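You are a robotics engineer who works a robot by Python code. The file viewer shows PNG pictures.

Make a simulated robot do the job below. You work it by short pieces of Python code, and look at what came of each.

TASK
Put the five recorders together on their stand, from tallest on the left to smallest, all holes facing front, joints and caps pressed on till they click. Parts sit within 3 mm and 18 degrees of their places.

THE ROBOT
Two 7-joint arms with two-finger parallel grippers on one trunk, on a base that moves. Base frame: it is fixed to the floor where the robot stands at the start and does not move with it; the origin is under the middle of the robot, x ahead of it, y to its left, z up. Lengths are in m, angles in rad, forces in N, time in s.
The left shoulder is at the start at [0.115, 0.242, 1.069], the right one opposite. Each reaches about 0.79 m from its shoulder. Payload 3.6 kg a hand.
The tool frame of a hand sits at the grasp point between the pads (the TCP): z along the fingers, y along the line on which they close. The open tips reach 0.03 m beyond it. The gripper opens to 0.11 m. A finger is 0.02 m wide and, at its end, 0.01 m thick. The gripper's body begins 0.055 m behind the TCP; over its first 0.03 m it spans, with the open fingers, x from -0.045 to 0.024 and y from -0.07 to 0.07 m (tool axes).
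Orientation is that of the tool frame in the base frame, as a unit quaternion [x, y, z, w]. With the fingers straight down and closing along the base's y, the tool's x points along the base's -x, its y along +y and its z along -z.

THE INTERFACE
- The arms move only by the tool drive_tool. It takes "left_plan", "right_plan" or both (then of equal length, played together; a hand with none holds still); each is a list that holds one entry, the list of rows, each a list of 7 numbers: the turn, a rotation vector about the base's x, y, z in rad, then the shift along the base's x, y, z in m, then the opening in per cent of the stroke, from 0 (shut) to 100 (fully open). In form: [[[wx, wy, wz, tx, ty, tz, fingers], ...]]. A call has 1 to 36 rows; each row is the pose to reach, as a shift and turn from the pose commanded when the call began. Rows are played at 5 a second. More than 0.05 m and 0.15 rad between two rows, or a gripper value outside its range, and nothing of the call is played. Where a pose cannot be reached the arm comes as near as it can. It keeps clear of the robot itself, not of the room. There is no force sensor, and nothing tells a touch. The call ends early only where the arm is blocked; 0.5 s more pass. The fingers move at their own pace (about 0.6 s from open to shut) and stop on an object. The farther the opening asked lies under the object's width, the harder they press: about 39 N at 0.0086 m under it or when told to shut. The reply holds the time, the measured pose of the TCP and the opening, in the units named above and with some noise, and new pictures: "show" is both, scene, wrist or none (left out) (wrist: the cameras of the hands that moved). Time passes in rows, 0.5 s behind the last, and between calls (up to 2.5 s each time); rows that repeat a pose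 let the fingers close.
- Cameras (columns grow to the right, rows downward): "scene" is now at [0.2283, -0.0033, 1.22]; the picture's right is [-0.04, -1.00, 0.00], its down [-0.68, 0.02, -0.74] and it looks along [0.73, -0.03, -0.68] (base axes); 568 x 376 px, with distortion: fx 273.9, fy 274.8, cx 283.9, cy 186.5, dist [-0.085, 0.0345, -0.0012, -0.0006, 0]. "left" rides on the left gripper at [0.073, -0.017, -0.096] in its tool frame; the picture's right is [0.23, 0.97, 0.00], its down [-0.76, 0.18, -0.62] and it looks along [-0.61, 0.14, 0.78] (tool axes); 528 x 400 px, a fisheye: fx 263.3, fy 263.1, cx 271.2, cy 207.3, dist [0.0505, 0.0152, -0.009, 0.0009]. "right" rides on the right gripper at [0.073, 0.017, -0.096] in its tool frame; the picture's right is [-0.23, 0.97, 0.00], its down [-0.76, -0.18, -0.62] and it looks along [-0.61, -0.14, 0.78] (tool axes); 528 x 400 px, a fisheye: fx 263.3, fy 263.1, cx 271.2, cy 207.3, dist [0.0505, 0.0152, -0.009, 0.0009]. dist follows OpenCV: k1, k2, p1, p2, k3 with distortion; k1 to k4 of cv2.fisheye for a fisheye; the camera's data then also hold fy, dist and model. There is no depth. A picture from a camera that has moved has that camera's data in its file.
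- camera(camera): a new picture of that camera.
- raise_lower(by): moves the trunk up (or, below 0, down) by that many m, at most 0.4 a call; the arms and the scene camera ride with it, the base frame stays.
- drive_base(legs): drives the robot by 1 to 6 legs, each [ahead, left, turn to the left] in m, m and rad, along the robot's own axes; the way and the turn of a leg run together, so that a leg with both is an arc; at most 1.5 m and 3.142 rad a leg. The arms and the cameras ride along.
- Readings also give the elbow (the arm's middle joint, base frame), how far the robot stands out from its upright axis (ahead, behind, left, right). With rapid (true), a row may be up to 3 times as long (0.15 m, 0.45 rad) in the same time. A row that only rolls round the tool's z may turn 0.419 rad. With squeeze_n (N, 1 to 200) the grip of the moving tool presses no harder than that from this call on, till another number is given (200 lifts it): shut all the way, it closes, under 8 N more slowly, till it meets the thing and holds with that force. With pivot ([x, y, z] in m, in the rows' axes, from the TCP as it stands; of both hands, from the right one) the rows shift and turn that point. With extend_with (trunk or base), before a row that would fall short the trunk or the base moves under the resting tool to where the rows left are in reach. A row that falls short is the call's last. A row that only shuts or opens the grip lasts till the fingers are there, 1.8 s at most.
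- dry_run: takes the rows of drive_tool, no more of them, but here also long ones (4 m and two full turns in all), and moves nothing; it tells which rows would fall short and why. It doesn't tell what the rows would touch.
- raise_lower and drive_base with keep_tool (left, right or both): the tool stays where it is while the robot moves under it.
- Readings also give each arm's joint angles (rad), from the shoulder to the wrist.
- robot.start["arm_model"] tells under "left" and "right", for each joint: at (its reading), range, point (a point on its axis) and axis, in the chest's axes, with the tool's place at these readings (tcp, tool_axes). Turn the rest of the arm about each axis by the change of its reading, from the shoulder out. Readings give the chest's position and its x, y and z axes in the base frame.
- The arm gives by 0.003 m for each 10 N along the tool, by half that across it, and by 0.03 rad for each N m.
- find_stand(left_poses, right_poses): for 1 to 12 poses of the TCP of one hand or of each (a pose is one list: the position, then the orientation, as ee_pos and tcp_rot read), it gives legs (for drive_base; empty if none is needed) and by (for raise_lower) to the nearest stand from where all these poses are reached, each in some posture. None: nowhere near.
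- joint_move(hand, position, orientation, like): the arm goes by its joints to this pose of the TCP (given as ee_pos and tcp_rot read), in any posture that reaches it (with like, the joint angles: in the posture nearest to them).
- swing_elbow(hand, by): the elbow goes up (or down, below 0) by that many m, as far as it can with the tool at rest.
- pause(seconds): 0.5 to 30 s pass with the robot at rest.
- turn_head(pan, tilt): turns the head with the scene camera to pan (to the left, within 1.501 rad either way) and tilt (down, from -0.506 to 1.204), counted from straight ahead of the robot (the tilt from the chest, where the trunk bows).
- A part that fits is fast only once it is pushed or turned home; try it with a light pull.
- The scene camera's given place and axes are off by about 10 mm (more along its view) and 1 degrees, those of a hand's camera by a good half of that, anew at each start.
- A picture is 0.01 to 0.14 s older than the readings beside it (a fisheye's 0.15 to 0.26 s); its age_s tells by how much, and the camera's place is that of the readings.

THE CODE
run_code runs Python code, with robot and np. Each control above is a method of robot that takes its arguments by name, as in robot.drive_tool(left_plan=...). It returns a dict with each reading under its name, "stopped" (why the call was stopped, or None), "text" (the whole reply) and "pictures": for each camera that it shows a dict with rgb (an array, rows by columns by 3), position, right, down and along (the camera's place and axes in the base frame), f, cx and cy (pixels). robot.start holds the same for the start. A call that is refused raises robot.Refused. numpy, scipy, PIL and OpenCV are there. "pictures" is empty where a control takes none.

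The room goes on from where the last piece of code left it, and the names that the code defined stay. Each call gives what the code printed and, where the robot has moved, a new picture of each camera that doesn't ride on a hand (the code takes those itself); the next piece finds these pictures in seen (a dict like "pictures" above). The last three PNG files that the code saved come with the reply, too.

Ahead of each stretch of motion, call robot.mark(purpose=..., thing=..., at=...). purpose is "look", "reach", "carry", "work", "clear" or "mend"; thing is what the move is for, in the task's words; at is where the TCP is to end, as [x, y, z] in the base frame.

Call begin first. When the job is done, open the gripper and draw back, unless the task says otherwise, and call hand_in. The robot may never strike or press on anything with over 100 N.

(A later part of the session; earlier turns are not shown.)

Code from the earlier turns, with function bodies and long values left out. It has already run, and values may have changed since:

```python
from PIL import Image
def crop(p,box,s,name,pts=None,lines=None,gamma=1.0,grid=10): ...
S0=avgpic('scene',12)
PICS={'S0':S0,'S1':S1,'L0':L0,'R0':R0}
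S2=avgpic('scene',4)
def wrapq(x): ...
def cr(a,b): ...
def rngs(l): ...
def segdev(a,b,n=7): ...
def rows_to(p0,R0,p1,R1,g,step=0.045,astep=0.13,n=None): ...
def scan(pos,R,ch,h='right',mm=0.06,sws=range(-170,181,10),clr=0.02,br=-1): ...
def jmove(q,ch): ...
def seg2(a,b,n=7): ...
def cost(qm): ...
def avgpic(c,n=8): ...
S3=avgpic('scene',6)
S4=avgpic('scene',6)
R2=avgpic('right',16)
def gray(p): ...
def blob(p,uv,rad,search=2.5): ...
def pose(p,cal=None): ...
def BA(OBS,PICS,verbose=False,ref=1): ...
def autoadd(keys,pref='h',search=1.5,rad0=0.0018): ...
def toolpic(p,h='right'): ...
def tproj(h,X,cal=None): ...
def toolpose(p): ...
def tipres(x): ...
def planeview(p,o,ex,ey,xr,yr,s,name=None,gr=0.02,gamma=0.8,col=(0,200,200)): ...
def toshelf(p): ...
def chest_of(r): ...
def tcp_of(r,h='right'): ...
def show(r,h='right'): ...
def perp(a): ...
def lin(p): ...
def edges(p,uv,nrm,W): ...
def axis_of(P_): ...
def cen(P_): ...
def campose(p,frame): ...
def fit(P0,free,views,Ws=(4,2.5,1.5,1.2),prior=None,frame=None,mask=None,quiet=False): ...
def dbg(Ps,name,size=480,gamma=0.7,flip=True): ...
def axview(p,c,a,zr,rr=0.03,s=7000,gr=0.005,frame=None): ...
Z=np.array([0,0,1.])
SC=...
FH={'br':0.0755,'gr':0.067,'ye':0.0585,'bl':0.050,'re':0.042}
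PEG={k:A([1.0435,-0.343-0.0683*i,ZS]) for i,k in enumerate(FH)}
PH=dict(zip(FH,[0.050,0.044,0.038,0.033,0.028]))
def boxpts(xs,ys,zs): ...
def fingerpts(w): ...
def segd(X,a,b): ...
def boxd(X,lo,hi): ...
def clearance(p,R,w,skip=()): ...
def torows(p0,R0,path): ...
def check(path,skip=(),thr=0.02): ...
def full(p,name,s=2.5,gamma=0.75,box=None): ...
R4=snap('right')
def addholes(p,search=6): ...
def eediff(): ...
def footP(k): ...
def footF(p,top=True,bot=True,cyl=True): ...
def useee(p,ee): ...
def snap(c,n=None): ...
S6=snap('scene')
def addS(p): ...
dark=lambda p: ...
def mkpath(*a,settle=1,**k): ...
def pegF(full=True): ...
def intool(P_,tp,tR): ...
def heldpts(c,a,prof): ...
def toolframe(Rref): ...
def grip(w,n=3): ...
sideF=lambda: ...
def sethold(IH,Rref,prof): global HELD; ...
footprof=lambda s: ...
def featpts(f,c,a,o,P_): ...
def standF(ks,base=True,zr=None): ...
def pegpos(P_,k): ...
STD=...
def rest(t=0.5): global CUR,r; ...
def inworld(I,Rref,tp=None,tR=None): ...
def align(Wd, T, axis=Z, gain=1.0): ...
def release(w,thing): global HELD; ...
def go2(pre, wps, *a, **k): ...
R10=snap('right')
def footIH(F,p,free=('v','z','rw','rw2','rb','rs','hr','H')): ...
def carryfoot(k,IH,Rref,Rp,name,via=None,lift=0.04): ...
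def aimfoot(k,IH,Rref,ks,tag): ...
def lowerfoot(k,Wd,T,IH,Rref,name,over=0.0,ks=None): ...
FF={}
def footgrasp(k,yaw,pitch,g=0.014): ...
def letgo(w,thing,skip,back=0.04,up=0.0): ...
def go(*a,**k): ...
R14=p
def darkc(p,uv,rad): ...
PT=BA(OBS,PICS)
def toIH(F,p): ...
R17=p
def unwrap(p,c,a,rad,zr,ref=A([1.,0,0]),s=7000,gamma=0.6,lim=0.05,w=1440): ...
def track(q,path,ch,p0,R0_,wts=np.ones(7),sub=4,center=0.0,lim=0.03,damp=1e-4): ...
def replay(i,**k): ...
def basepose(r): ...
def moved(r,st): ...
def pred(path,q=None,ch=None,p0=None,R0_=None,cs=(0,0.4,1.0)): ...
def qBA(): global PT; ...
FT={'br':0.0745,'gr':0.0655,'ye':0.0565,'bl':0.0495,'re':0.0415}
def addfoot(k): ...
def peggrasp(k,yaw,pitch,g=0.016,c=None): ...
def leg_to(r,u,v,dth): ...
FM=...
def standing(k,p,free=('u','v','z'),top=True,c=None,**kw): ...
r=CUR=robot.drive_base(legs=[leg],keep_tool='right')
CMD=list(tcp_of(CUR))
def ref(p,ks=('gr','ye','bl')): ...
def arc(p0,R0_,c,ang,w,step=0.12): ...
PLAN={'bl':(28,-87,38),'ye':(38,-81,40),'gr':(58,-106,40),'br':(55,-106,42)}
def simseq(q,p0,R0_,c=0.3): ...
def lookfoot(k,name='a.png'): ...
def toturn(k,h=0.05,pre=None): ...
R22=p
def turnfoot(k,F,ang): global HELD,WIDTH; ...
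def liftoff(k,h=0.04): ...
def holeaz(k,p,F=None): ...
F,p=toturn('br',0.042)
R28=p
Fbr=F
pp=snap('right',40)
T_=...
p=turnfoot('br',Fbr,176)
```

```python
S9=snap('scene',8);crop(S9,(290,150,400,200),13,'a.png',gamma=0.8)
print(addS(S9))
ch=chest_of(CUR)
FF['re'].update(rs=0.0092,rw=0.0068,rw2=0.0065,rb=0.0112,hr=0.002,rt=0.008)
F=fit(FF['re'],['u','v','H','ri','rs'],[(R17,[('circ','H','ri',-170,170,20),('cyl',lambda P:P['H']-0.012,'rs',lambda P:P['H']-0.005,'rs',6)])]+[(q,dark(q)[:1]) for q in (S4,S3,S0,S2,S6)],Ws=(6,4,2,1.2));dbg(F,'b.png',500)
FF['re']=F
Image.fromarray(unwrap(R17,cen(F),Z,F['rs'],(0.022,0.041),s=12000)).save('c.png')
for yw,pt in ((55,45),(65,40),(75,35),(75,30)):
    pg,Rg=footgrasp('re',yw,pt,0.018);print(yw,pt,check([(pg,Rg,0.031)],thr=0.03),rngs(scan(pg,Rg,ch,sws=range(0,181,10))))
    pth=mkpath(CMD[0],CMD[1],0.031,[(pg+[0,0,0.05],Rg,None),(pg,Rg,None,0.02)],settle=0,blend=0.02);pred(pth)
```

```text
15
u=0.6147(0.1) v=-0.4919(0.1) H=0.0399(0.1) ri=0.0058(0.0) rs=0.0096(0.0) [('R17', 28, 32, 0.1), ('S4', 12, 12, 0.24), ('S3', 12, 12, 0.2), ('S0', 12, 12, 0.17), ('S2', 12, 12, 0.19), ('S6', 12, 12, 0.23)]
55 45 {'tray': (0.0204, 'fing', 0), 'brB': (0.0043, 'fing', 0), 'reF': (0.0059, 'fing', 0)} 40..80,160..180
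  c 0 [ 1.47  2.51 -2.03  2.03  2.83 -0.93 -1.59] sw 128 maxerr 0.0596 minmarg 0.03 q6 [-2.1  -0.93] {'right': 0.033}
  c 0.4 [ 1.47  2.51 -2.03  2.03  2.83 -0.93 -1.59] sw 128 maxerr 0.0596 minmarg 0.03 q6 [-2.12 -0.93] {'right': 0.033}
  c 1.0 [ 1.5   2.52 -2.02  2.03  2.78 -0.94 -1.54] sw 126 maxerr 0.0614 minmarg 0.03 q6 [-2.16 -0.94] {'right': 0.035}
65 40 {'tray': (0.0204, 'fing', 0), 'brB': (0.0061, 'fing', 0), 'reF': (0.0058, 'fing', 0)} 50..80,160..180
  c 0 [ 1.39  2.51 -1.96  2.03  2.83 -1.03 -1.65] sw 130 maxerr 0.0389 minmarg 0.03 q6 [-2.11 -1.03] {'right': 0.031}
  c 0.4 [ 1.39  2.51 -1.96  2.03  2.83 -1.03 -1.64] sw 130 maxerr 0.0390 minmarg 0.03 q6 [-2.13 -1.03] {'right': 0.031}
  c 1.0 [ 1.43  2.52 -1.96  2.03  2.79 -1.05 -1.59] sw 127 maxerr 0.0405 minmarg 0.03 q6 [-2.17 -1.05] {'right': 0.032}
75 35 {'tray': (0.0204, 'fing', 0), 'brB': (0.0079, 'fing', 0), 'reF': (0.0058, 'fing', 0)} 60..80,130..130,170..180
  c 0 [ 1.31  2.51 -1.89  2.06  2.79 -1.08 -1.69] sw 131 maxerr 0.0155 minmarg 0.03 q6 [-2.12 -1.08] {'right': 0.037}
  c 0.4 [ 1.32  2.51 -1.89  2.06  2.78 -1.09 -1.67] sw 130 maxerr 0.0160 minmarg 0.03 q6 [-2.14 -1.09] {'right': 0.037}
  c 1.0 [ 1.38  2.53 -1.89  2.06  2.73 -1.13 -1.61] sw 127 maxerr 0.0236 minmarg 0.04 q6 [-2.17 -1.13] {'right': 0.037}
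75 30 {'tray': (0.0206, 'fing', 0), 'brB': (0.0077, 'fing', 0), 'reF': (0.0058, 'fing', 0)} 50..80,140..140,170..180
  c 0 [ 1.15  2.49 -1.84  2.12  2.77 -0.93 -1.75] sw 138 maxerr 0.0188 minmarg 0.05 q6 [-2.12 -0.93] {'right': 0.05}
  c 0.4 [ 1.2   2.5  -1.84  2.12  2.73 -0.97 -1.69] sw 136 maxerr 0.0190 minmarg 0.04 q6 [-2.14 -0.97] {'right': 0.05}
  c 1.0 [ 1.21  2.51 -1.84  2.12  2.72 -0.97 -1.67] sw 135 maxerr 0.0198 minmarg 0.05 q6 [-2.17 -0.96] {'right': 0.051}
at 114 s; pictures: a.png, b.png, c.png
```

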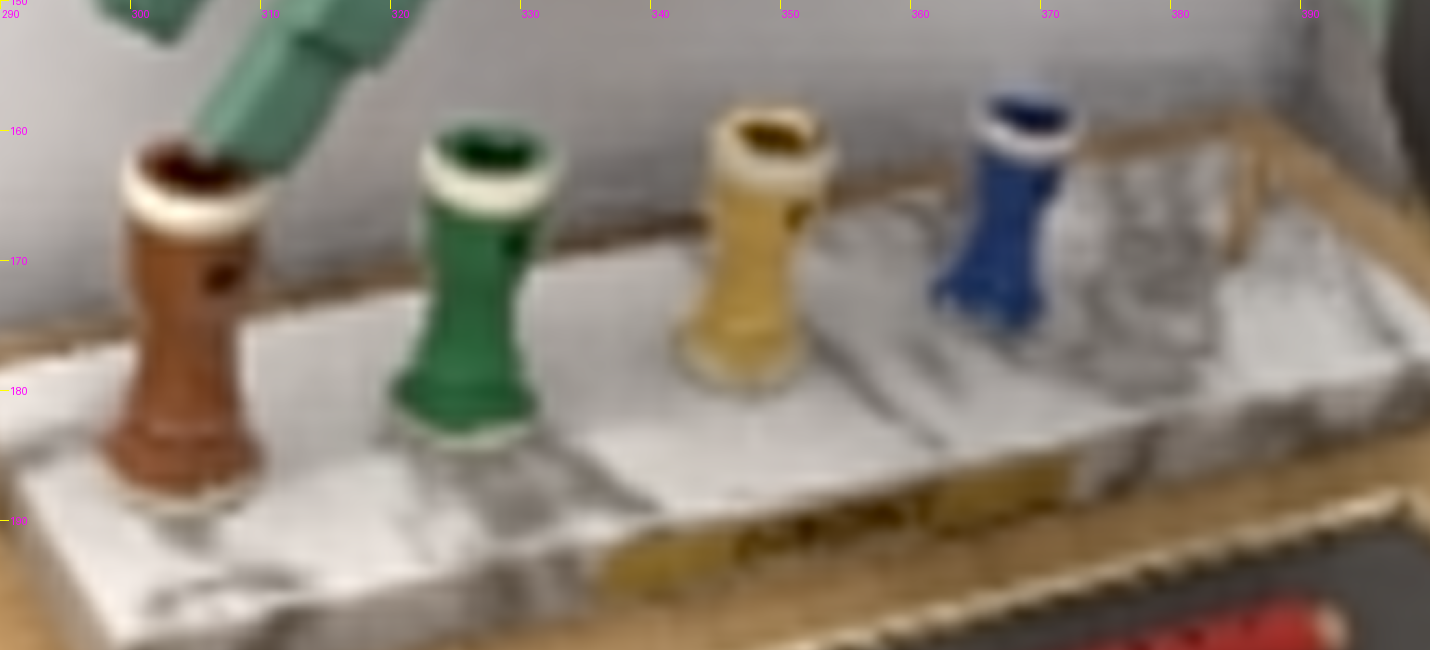

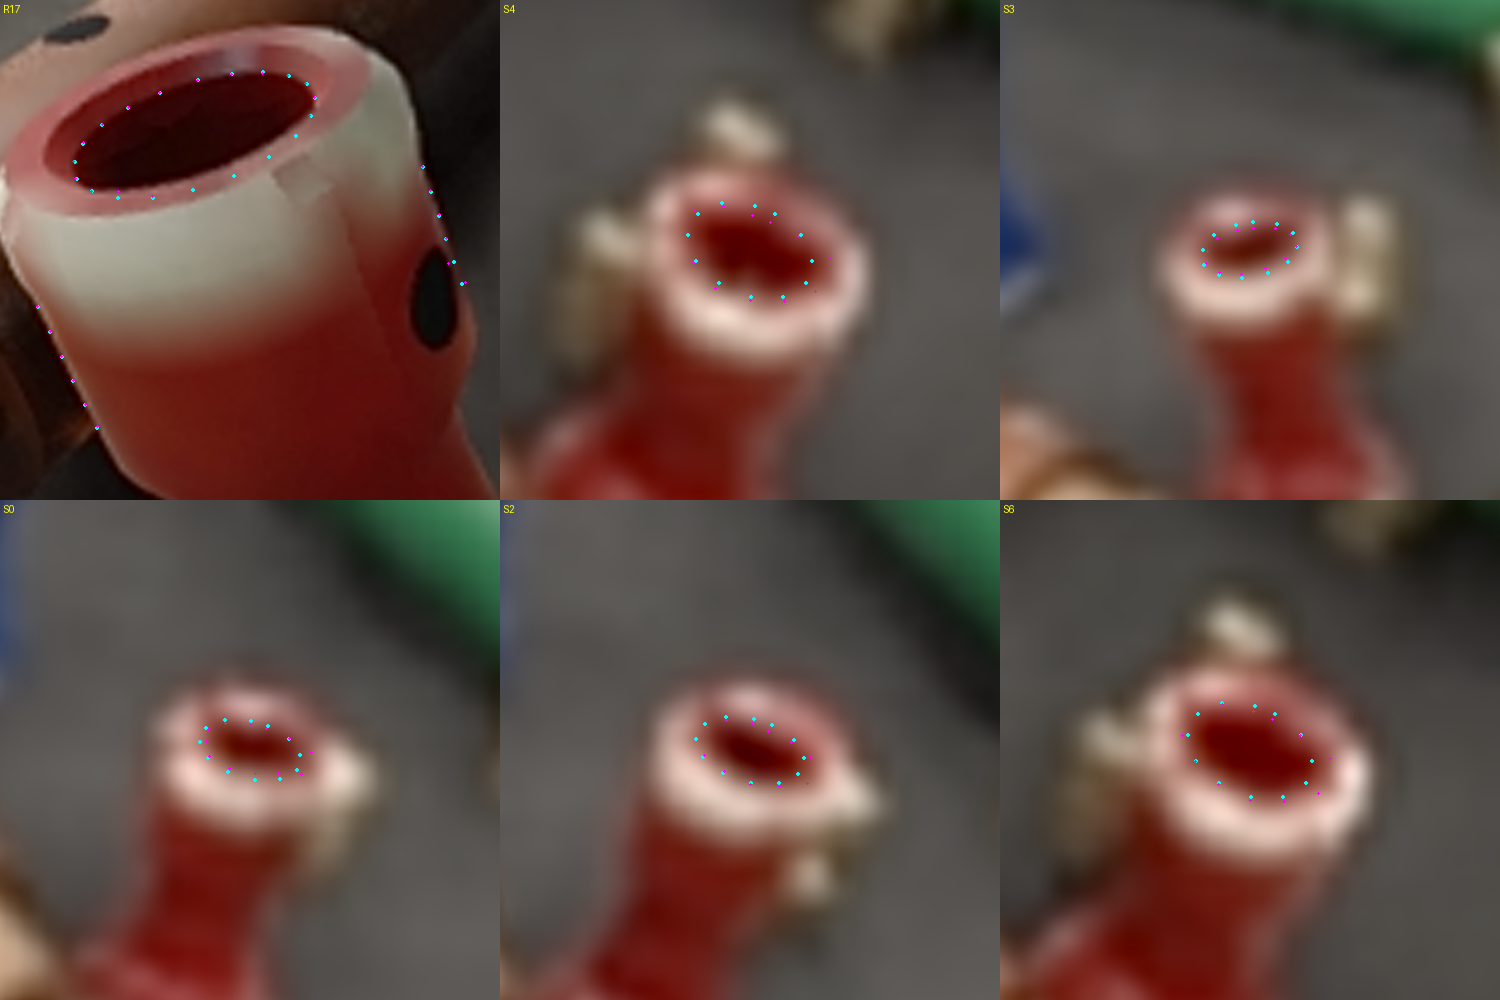

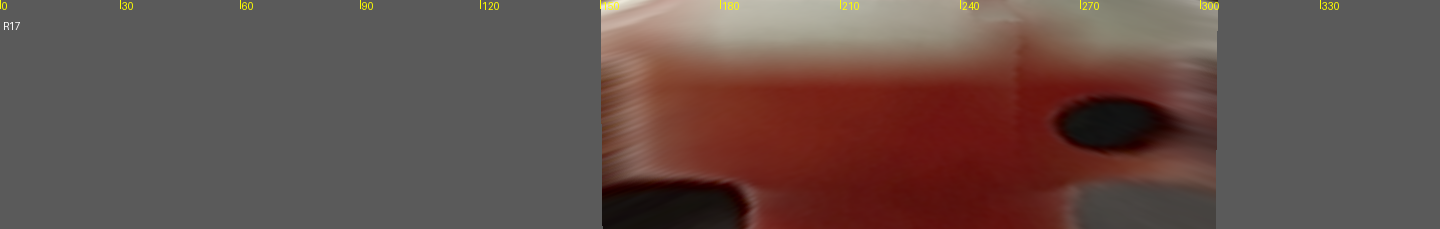

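```python
B0={'br':dict(u=0.596,v=-0.457,z=0.8065,az=0.03,el=0.0),'gr':dict(u=0.60,v=-0.580,z=0.8045,az=0.03,el=0.0),'ye':dict(u=0.598,v=-0.3345,z=0.803,az=0.03,el=0.0),'bl':dict(u=0.90,v=-0.390,z=0.796,az=np.pi+0.03,el=0.0),'re':dict(u=0.93,v=-0.56,z=0.795,az=np.pi/2+0.06,el=0.0)}
rows_=[]
for k,pics in (('br',[S4,R17,R28]),('gr',[S4,R17,R28]),('ye',[S4,R14]),('bl',[R2,R28]),('re',[R10,PICS['R27']])):
    for q in pics:
        rows_.append(np.array(axview(q,cen(B0[k]),axis_of(B0[k]),(-0.02,0.25),rr=0.022,s=5500,gr=0.01).rotate(-90,expand=True)));
Image.fromarray(np.vstack(rows_[:6])).save('a.png');Image.fromarray(np.vstack(rows_[6:])).save('b.png')
```

```text
at 114 s; pictures: a.png, b.png
```

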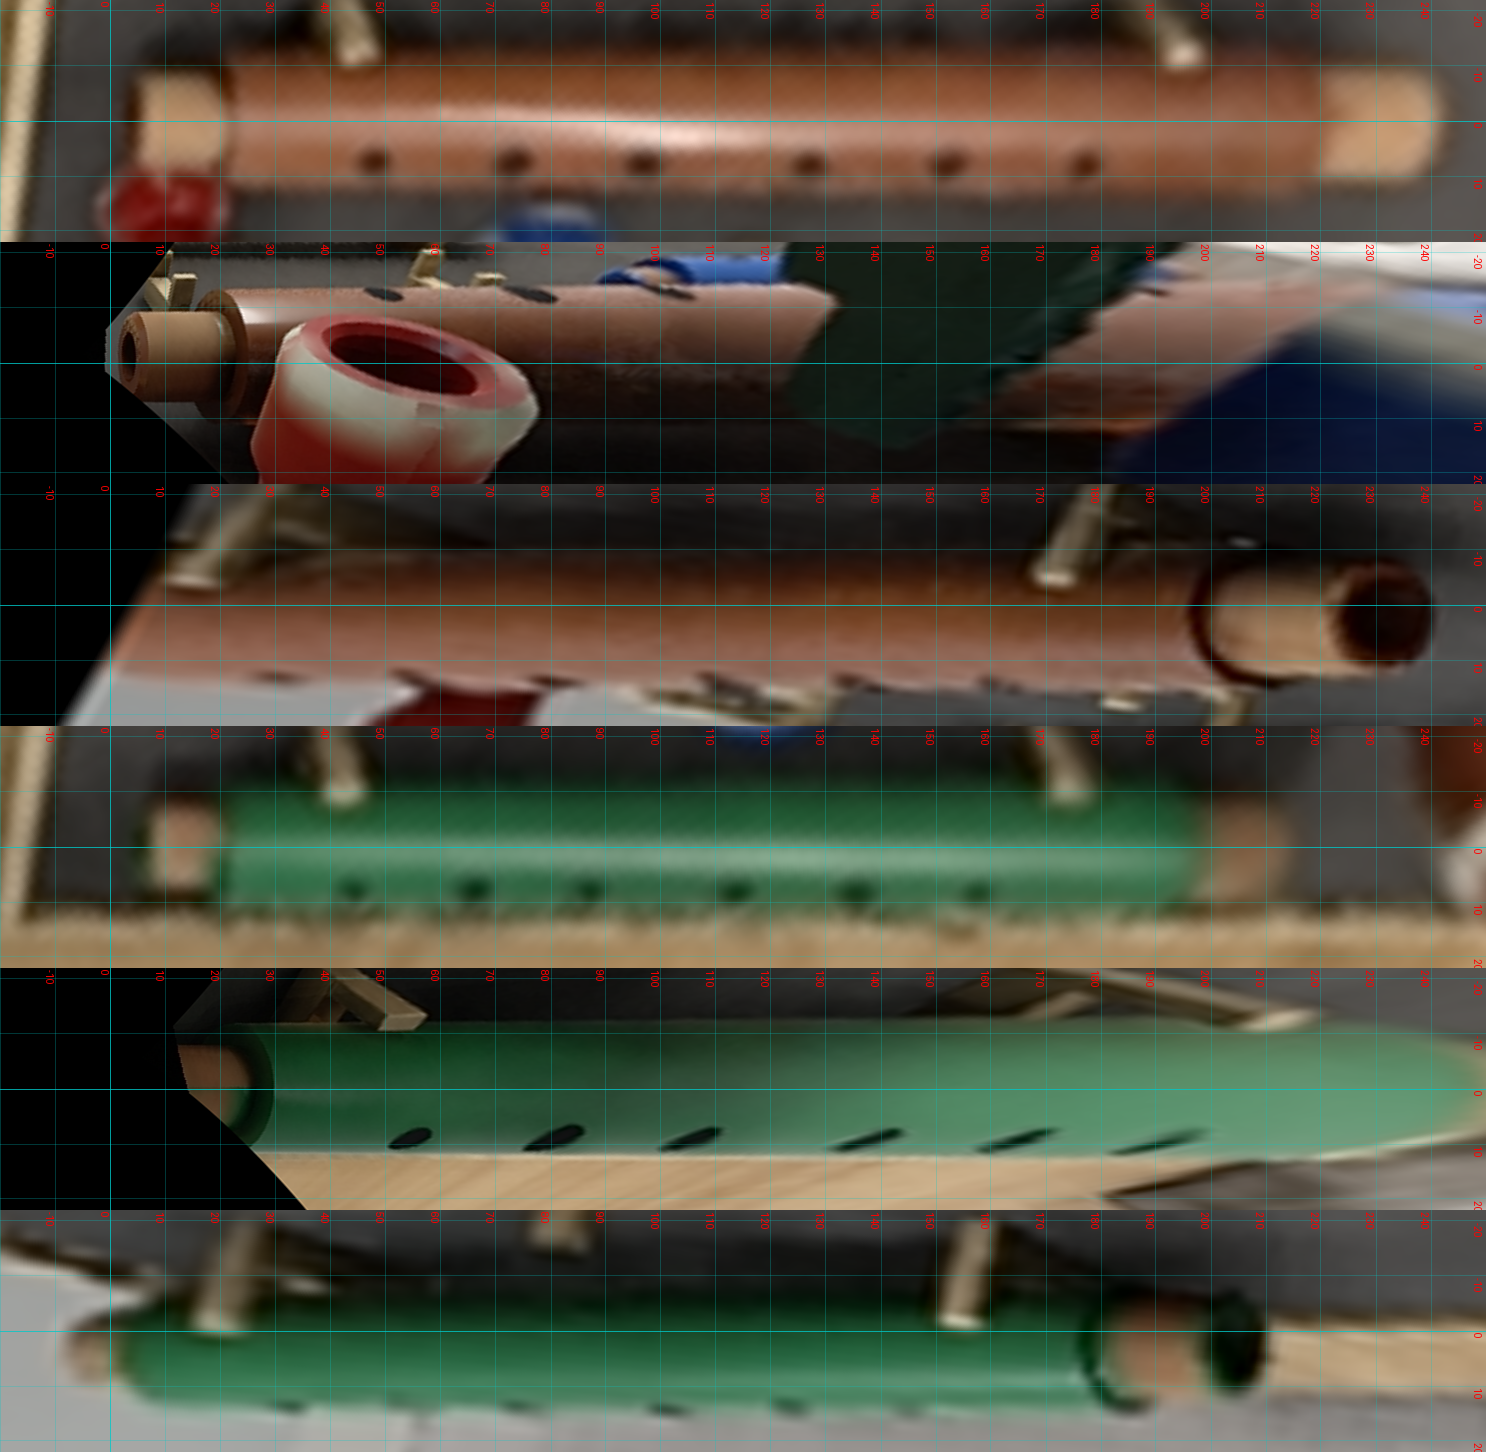

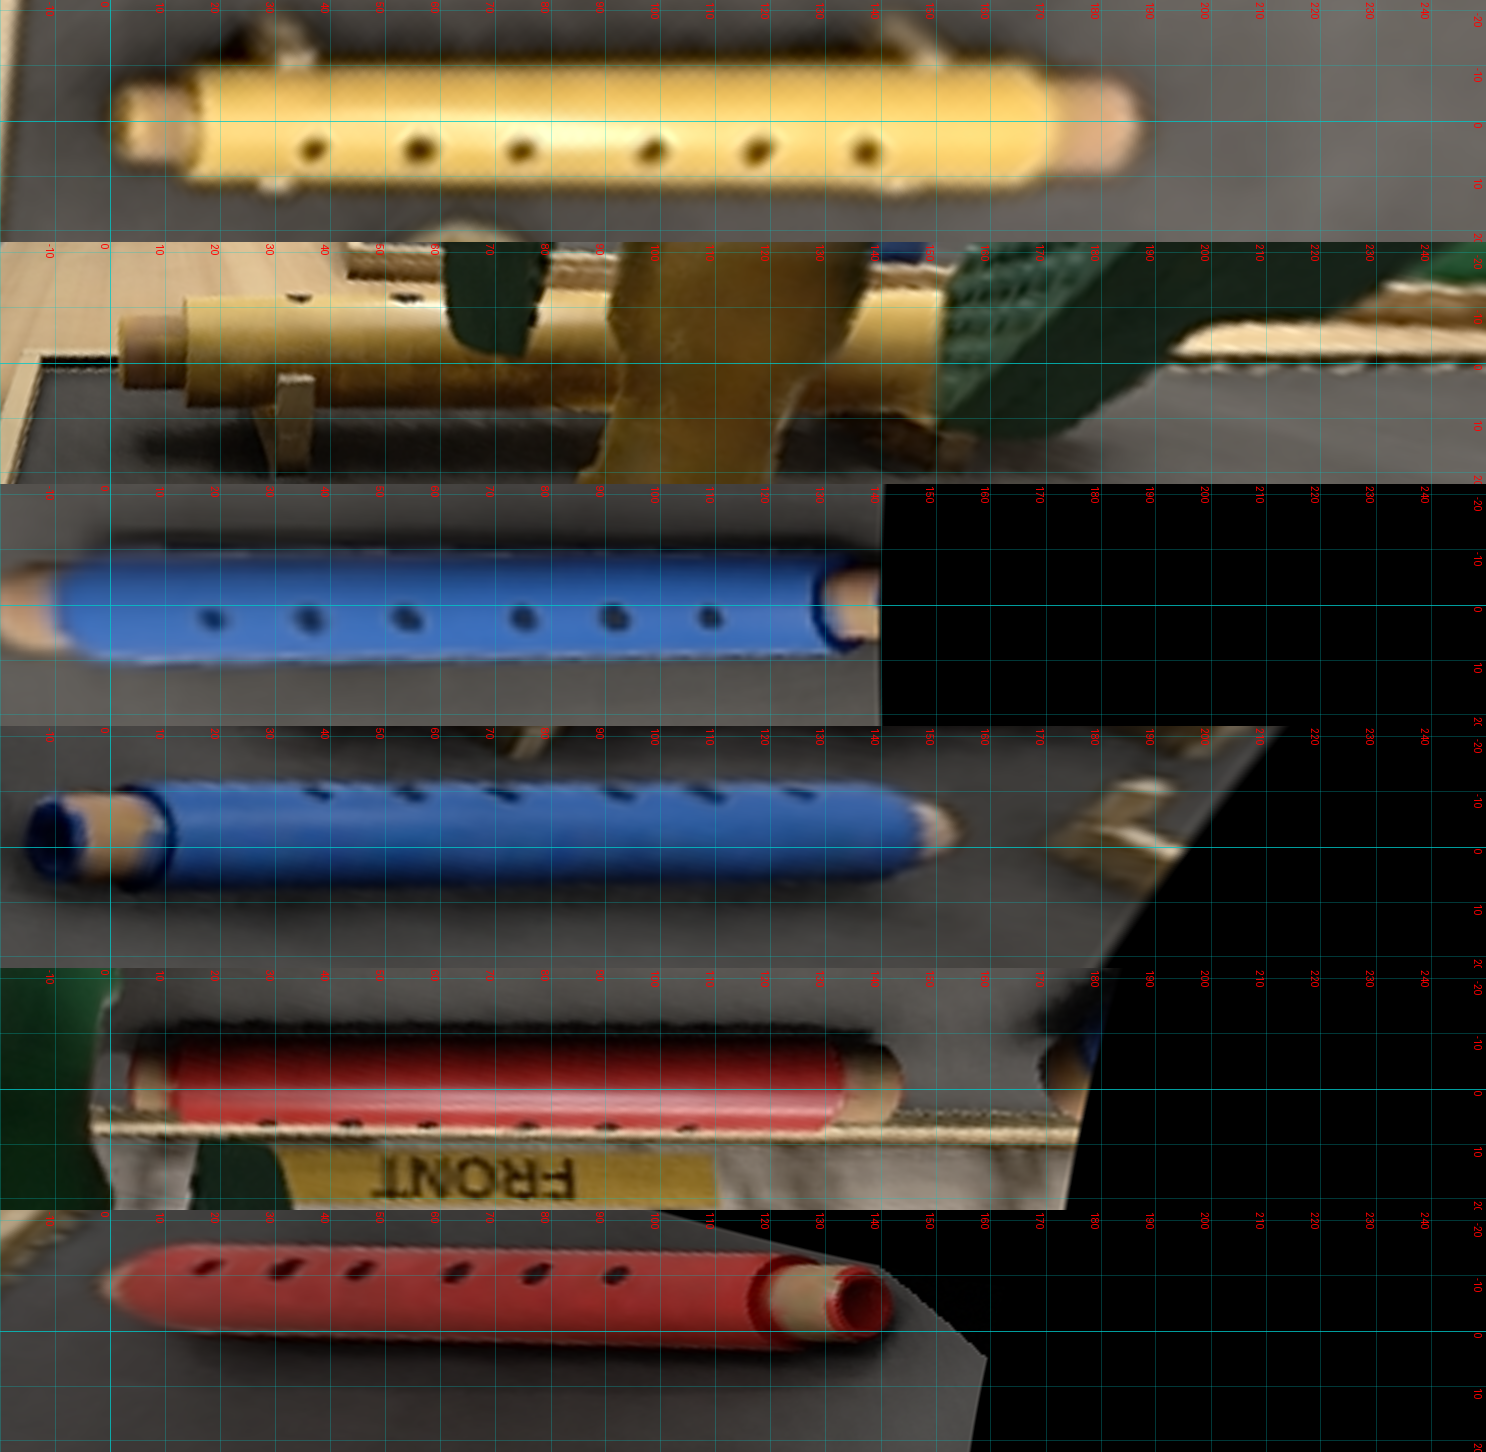

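```python
BM={'br':dict(u=0.599,v=-0.4562,z=0.8075,az=0.03,el=0.0,l1=0.017,r1=0.008,ra=0.0117,rb=0.0132,L2=0.209,L=0.229,r2=0.0103),
'gr':dict(u=0.605,v=-0.580,z=0.8055,az=0.03,el=0.0,l1=0.015,r1=0.0073,ra=0.0108,rb=0.012,L2=0.187,L=0.205,r2=0.0093),
'ye':dict(u=0.600,v=-0.3345,z=0.8045,az=0.03,el=0.0,l1=0.0125,r1=0.0067,ra=0.0098,rb=0.011,L2=0.165,L=0.181,r2=0.0085),
'bl':dict(u=0.756,v=-0.395,z=0.796,az=0.03,el=0.0,l1=0.011,r1=0.006,ra=0.0088,rb=0.0098,L2=0.143,L=0.157,r2=0.0075),
're':dict(u=0.9235,v=-0.556,z=0.7945,az=np.pi/2+0.045,el=0.0,l1=0.009,r1=0.0053,ra=0.0078,rb=0.0087,L2=0.124,L=0.136,r2=0.0066)}
def rad(P,s): return P['ra']+(P['rb']-P['ra'])*(s-P['l1'])/(P['L2']-P['l1'])
def barrel(s0,s1,n=12,sides=(1,-1)): return ('cyl',s0,lambda P:rad(P,s0),s1,lambda P:rad(P,s1),n,sides)
ten1=('cyl',0.003,'r1',lambda P:P['l1']-0.004,'r1',5);ten2=('cyl',lambda P:P['L2']+0.005,'r2',lambda P:P['L']-0.003,'r2',5)
BP=['u','v','z','az','el','ra','rb']
V={'br':[(S4,[barrel(0.05,0.18,16)]),(R14,[barrel(0.05,0.19,16)]),(R2,[barrel(0.15,0.2,8)]),(R4,[barrel(0.155,0.2,8)]),(R17,[barrel(0.022,0.1,10,(1,)),ten1,('circ',0,'r1',-180,180,16),('circ','l1','ra',60,300,14)])],
'gr':[(S4,[barrel(0.05,0.16,16)]),(R17,[barrel(0.05,0.17,16)]),(R2,[barrel(0.11,0.18,10)]),(R4,[barrel(0.11,0.18,10)])],
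'ye':[(S4,[barrel(0.04,0.135,16)]),(S9,[barrel(0.04,0.135,16)]),(R14,[barrel(0.016,0.055,10),ten1]),(S3,[barrel(0.04,0.135,10)])],
'bl':[(S4,[barrel(0.02,0.135,16)]),(R14,[barrel(0.02,0.135,12)]),(R2,[barrel(0.02,0.135,16)]),(R4,[barrel(0.04,0.135,12)])],
're':[(S4,[barrel(0.015,0.115,12)]),(R10,[barrel(0.03,0.115,12)]),(R2,[barrel(0.03,0.115,12)]),(PICS['R27'],[barrel(0.02,0.11,12)]),(R4,[barrel(0.07,0.115,8)])]}
for k in BM:
    free=[x for x in BP if x!=('u' if k!='re' else 'v')]+(['u','r1','l1'] if k=='br' else [])+(['r1'] if k=='ye' else [])
    BM[k]=fit(BM[k],free,V[k],Ws=(5,3,1.5,1.2))
dbg([BM['br'],BM['gr'],BM['re']],'a.png',400)
for k,B in BM.items():
    a=axis_of(B);SC[k+'B']=(cen(B)+a*0.008,cen(B)+a*(B['L']-0.008),B['rb'])
    hs=[PT[n] for n in sorted(PT) if n.startswith('h'+k)][::-1]
    if hs:
        e1=Z-a*a[2];e2=cr(a,e1);print(k,[(round((X-cen(B))@a,4),round(np.rad2deg(np.arctan2((X-cen(B))@e2,(X-cen(B))@e1))),round(np.hypot((X-cen(B))@e2,(X-cen(B))@e1)-rad(B,(X-cen(B))@a),4)) for X in hs])
```

```text
v=-0.4555(0.1) z=0.8070(0.1) az=0.0270(0.7) el=0.0071(1.1) ra=0.0123(0.0) rb=0.0132(0.1) u=0.5998(0.1) r1=0.0083(0.0) l1=0.0152(0.1) [('S4', 31, 32, 0.2), ('R14', 32, 32, 0.13), ('R2', 16, 16, 0.21), ('R4', 13, 16, 0.52), ('R17', 31, 50, 0.11)]
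v=-0.5775(1.1) z=0.8066(1.2) az=0.0249(8.3) el=-0.0061(9.3) ra=0.0111(0.2) rb=0.0124(0.1) [('S4', 32, 32, 0.88), ('R17', 30, 32, 0.1), ('R2', 20, 20, 0.08), ('R4', 19, 20, 0.13)]
v=-0.3339(0.2) z=0.8049(0.1) az=0.0249(2.9) el=-0.0058(3.1) ra=0.0096(0.1) rb=0.0111(0.2) r1=0.0067(0.1) [('S4', 32, 32, 0.06), ('S9', 32, 32, 0.06), ('R14', 27, 30, 0.15), ('S3', 20, 20, 0.08)]
v=-0.3949(0.2) z=0.7968(0.3) az=0.0321(2.8) el=0.0012(4.0) ra=0.0091(0.1) rb=0.0101(0.1) [('S4', 32, 32, 0.61), ('R14', 24, 24, 0.22), ('R2', 32, 32, 0.12), ('R4', 24, 24, 0.22)]
u=0.9211(0.1) z=0.7958(0.2) az=1.6062(1.7) el=-0.0031(2.3) ra=0.0083(0.1) rb=0.0090(0.1) [('S4', 14, 24, 0.13), ('R10', 13, 24, 0.13), ('R2', 22, 24, 0.2), ('R27', 24, 24, 0.04), ('R4', 15, 16, 0.11)]
br [(np.float64(0.0413), 1, np.float64(-0.0001)), (np.float64(0.066), 1, np.float64(-0.0003)), (np.float64(0.089), 1, np.float64(-0.0001)), (np.float64(0.1184), 1, np.float64(-0.0001)), (np.float64(0.1433), 0, np.float64(-0.0004)), (np.float64(0.1677), 0, np.float64(-0.0007))]
gr [(np.float64(0.0363), -2, np.float64(0.0005)), (np.float64(0.0581), -3, np.float64(0.0004)), (np.float64(0.0785), -4, np.float64(0.0006)), (np.float64(0.1047), -4, np.float64(0.0008)), (np.float64(0.1267), -2, np.float64(0.0003)), (np.float64(0.148), -4, np.float64(0.0008))]
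ye [(np.float64(0.032), 3, np.float64(-0.0005)), (np.float64(0.0506), 0, np.float64(0.0001)), (np.float64(0.0686), 0, np.float64(0.0002)), (np.float64(0.0919), 1, np.float64(-0.0001)), (np.float64(0.1107), -1, np.float64(0.0)), (np.float64(0.1293), -2, np.float64(0.0009))]
bl [(np.float64(0.0278), -1, np.float64(-0.0006)), (np.float64(0.0446), -1, np.float64(-0.0008)), (np.float64(0.0605), -2, np.float64(-0.0009)), (np.float64(0.0805), -2, np.float64(-0.0008)), (np.float64(0.0974), -3, np.float64(-0.001)), (np.float64(0.1138), -3, np.float64(-0.0009))]
at 114 s; pictures: a.png
```

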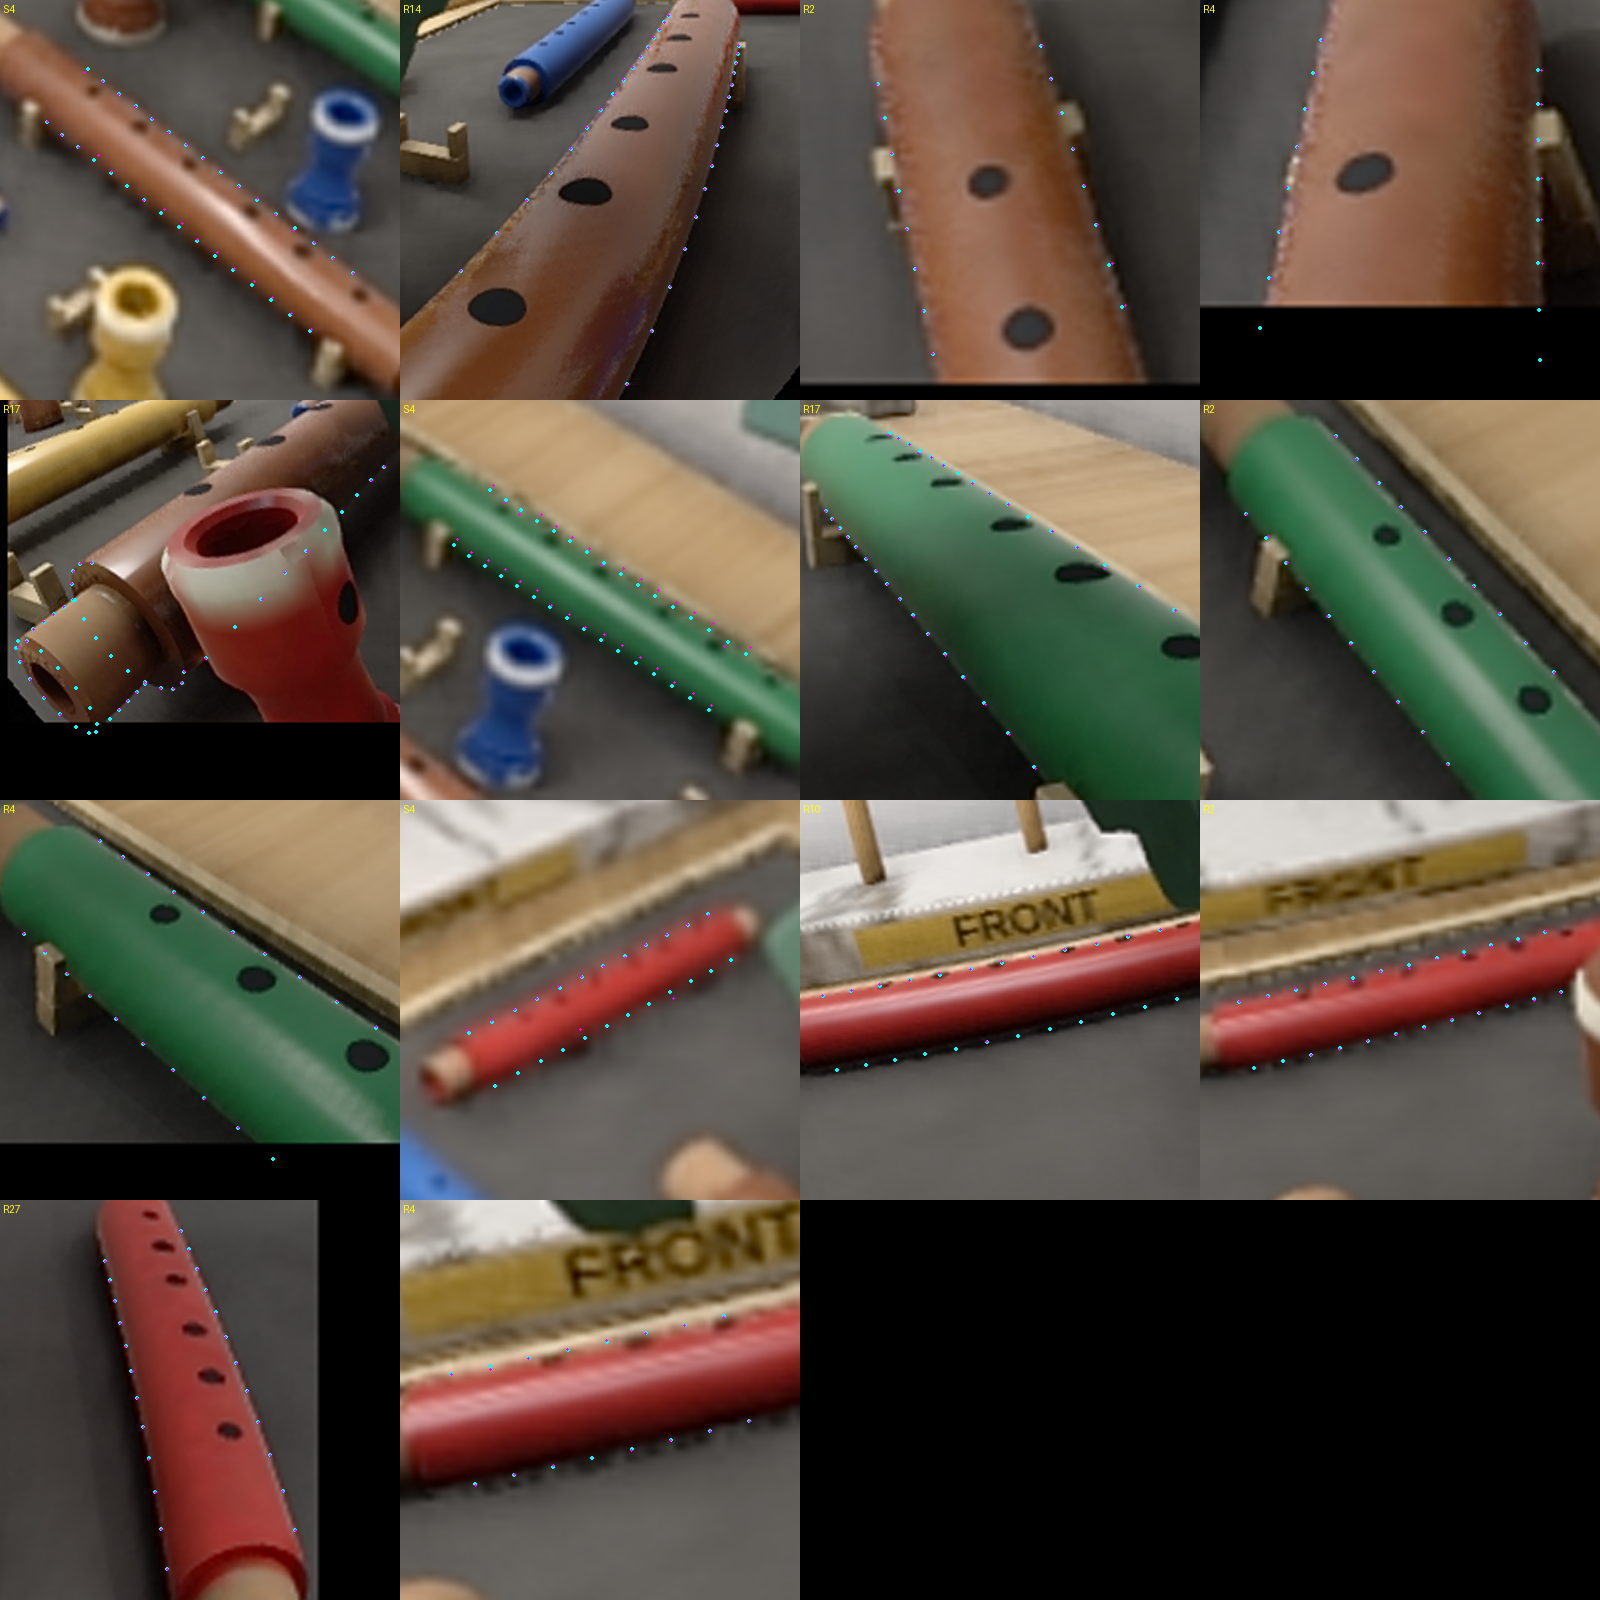

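```python
import inspect, types
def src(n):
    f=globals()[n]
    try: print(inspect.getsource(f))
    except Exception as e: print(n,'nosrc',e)
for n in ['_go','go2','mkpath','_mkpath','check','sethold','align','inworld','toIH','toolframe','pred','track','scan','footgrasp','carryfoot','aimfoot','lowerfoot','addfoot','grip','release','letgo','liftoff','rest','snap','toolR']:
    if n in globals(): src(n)
```

```text
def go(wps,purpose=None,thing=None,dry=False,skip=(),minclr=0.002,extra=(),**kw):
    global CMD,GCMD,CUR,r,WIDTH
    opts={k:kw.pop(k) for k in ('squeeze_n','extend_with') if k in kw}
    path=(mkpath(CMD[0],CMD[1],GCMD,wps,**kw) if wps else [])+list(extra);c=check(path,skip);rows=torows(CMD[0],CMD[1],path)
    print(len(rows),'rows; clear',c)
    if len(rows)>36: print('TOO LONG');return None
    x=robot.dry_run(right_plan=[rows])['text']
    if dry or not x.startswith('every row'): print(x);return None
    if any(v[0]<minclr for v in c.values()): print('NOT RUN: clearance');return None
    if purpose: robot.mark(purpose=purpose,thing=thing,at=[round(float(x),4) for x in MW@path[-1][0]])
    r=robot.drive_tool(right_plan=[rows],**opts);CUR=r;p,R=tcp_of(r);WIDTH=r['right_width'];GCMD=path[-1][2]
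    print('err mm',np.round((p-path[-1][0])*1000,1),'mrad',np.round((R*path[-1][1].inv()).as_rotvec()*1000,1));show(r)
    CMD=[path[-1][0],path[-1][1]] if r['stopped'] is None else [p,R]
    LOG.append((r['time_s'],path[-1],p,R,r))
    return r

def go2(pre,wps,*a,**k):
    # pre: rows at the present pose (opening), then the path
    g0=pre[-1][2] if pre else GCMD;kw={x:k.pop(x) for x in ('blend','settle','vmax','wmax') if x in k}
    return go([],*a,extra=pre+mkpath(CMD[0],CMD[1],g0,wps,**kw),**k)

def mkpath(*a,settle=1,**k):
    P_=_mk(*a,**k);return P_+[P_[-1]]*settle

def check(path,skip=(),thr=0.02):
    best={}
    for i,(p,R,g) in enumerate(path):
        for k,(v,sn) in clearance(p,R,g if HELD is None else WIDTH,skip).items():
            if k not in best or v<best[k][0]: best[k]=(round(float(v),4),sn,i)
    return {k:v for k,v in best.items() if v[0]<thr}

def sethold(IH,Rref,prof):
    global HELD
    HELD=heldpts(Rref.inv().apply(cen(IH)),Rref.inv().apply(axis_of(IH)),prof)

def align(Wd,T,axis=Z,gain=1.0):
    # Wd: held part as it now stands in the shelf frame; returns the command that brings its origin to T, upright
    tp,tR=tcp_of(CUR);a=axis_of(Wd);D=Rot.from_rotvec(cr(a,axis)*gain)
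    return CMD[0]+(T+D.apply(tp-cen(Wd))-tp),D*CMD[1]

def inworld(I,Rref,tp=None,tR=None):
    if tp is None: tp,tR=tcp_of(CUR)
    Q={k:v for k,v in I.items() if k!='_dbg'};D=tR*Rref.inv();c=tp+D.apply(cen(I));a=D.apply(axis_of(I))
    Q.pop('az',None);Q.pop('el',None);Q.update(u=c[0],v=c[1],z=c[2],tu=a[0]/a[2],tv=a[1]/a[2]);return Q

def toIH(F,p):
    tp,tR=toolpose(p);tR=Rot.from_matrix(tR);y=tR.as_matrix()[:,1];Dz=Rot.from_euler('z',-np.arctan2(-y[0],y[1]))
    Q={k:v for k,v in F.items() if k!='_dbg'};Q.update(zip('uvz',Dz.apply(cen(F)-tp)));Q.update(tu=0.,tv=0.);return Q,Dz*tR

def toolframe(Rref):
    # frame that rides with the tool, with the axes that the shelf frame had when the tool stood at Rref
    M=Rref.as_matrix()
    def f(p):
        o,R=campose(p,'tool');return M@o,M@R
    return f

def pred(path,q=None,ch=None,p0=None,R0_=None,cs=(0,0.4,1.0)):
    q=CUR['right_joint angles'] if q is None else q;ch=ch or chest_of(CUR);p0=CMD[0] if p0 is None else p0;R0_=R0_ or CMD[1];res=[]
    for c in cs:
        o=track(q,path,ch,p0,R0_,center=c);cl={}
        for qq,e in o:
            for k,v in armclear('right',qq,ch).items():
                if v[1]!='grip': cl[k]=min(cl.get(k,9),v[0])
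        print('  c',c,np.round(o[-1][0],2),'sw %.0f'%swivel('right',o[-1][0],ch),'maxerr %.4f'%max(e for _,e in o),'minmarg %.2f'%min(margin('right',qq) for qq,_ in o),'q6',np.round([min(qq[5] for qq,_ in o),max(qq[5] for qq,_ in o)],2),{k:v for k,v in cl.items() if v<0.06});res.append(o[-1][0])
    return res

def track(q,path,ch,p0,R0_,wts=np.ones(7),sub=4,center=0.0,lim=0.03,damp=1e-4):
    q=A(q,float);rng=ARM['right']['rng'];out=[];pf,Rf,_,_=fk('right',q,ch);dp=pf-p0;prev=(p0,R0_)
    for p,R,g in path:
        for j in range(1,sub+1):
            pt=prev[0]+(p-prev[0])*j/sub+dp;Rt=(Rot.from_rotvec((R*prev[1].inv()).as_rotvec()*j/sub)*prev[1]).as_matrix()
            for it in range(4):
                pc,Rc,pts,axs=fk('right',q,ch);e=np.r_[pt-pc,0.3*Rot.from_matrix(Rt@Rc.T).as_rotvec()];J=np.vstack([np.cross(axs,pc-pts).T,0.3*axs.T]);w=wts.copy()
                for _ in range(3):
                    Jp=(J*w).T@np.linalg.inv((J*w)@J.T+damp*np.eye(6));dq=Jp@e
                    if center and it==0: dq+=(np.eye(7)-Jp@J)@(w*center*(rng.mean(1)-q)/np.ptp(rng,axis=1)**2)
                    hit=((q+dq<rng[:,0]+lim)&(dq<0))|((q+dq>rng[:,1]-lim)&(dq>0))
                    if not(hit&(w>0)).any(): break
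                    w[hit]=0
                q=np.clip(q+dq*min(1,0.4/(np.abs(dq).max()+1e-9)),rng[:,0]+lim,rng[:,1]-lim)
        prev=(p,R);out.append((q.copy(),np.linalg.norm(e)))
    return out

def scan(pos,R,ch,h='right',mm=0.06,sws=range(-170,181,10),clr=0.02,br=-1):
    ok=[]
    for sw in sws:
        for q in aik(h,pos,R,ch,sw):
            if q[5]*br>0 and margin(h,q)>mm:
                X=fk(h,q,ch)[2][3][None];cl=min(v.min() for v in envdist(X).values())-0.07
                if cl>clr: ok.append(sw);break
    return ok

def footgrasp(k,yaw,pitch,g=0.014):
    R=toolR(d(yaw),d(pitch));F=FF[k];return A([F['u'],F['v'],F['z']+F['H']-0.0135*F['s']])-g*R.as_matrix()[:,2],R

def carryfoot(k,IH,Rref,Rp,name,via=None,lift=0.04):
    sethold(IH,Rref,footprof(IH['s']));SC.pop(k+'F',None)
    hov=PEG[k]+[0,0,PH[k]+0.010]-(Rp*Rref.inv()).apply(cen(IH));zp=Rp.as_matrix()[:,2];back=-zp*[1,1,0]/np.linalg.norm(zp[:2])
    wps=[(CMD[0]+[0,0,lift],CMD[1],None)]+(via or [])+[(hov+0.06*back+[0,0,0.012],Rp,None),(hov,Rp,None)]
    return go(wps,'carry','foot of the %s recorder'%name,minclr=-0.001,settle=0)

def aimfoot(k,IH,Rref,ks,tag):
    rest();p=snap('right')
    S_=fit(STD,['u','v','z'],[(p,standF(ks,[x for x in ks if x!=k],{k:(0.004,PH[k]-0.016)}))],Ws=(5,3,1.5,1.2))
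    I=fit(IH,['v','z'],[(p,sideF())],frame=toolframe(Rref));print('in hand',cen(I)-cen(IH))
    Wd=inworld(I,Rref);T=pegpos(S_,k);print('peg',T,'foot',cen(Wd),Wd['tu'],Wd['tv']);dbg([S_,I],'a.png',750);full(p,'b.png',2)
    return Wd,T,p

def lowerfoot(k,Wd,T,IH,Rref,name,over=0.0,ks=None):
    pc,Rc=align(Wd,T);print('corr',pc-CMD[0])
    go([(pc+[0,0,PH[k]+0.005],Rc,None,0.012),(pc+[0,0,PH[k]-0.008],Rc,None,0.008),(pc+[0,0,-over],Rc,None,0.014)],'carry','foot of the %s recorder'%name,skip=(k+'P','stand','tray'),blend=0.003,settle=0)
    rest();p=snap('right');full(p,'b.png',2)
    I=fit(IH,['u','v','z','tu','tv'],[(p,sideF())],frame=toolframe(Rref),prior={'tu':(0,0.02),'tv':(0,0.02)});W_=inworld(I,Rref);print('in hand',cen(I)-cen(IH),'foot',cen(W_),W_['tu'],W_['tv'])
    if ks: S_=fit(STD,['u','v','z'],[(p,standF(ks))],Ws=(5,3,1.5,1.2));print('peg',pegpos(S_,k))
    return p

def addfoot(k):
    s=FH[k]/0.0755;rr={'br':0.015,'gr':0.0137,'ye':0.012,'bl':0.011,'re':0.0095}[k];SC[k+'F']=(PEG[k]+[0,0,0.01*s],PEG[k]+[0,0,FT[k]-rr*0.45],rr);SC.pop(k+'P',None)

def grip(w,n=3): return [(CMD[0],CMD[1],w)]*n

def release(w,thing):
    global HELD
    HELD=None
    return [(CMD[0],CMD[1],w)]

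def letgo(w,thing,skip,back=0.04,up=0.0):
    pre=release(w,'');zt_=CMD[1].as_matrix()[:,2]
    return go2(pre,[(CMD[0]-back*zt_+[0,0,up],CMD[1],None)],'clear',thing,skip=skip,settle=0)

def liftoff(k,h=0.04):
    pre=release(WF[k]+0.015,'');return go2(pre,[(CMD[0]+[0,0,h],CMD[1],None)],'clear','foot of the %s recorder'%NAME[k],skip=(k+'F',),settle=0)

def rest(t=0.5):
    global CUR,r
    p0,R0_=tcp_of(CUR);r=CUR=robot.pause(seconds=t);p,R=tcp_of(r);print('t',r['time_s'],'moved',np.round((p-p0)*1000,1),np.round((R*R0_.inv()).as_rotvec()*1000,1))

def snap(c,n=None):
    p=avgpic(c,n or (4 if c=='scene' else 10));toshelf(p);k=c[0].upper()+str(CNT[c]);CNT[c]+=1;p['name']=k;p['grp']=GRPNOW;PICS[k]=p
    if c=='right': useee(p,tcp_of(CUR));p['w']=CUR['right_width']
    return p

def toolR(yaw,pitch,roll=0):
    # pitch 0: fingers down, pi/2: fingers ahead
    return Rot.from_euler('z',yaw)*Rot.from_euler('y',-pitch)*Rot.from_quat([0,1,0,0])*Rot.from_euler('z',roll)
at 114 s; pictures: none, as the robot has not moved
```

```python
def sh(D): return {a:(round(float(b),4) if np.isscalar(b) and not isinstance(b,str) else '..') for a,b in D.items() if a!='_dbg'}
for k,v in BM.items(): print(k,sh(v))
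for k,v in FM.items(): print(k,sh(v) if isinstance(v,dict) else v)
for k,v in FF.items(): print(k,sh(v))
print(PEG, PH, FT, FH, sh(STD))
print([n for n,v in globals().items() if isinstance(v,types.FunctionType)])
print({k:(np.round(v[0],3).tolist(),np.round(v[1],3).tolist(),v[2]) for k,v in SC.items()})
```

```text
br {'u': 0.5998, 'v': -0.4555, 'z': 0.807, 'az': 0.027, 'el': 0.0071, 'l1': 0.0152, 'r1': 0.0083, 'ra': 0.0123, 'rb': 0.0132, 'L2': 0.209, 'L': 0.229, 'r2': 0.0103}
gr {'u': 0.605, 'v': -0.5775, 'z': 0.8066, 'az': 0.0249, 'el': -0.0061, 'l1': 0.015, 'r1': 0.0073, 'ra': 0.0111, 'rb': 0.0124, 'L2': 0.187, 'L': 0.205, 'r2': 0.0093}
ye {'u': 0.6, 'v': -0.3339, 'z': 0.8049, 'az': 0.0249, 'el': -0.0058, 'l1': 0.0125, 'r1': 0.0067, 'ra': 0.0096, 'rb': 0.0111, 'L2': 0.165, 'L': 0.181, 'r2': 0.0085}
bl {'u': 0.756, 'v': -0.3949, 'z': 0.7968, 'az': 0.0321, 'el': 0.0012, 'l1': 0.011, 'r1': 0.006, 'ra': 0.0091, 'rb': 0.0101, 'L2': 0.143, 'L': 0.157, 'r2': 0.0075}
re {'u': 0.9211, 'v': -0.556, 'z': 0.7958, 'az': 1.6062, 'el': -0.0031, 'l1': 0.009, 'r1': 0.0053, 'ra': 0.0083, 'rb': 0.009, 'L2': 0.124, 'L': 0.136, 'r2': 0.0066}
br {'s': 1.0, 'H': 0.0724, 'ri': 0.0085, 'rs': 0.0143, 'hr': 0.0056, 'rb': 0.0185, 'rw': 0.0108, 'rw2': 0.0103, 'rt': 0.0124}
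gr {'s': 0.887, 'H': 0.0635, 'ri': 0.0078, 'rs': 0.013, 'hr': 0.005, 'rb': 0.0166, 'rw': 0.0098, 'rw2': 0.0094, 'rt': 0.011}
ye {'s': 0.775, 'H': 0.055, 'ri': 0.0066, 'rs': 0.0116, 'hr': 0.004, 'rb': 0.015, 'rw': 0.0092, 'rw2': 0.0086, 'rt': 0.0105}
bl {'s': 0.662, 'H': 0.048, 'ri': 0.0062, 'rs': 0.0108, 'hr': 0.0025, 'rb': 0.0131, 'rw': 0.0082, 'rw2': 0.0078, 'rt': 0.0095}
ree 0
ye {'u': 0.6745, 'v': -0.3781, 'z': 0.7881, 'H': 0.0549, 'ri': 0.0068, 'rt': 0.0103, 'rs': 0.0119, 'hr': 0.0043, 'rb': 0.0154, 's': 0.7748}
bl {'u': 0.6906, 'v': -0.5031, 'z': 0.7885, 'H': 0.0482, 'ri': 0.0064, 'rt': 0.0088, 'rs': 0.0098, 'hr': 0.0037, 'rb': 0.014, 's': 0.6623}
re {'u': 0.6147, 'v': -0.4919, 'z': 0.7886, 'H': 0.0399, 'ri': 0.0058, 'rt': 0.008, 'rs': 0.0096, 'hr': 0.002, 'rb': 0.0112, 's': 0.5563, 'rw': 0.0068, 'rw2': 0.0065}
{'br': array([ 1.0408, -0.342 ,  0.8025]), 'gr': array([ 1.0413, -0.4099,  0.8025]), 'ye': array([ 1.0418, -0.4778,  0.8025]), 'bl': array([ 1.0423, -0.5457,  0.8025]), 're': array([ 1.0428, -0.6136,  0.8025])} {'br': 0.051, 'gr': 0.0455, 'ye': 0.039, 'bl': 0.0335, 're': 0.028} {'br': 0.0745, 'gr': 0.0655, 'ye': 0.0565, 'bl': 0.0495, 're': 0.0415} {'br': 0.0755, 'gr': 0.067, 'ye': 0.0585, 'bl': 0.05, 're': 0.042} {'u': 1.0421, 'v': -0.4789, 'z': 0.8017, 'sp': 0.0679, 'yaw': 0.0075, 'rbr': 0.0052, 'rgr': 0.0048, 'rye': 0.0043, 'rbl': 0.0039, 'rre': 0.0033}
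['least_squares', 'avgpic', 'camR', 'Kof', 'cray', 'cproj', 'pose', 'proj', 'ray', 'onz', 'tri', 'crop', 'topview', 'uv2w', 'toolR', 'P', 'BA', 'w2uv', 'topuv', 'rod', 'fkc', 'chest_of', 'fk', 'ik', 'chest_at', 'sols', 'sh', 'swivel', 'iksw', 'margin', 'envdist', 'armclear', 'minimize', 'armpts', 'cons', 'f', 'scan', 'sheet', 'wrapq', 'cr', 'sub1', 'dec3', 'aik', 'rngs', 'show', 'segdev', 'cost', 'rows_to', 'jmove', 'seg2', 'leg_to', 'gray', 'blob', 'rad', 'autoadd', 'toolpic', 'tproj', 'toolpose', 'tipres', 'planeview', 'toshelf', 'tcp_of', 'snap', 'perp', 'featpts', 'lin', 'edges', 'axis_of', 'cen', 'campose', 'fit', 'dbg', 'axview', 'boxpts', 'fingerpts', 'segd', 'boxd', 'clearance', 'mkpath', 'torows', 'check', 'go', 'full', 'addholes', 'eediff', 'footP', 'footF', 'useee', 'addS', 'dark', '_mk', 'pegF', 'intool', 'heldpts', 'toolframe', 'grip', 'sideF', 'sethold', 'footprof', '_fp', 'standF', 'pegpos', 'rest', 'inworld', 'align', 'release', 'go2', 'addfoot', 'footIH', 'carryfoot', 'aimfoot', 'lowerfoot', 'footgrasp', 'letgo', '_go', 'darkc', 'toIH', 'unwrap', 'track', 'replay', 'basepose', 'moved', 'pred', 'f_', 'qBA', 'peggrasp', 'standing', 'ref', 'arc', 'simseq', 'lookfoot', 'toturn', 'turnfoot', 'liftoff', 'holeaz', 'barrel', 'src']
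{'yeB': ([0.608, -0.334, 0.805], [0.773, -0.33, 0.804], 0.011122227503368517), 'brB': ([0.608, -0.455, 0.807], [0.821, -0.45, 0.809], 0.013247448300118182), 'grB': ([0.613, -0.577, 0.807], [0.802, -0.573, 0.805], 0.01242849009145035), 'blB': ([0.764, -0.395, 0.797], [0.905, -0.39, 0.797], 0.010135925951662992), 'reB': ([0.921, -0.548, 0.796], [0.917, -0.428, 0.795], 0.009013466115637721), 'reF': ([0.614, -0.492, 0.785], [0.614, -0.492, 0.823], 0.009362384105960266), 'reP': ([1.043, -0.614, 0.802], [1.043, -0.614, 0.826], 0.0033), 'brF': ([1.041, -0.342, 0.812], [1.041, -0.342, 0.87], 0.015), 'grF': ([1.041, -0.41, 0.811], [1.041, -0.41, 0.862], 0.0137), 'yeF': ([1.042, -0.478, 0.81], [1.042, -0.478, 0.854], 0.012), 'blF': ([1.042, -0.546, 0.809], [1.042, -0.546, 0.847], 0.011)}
at 114 s; pictures: none, as the robot has not moved
```

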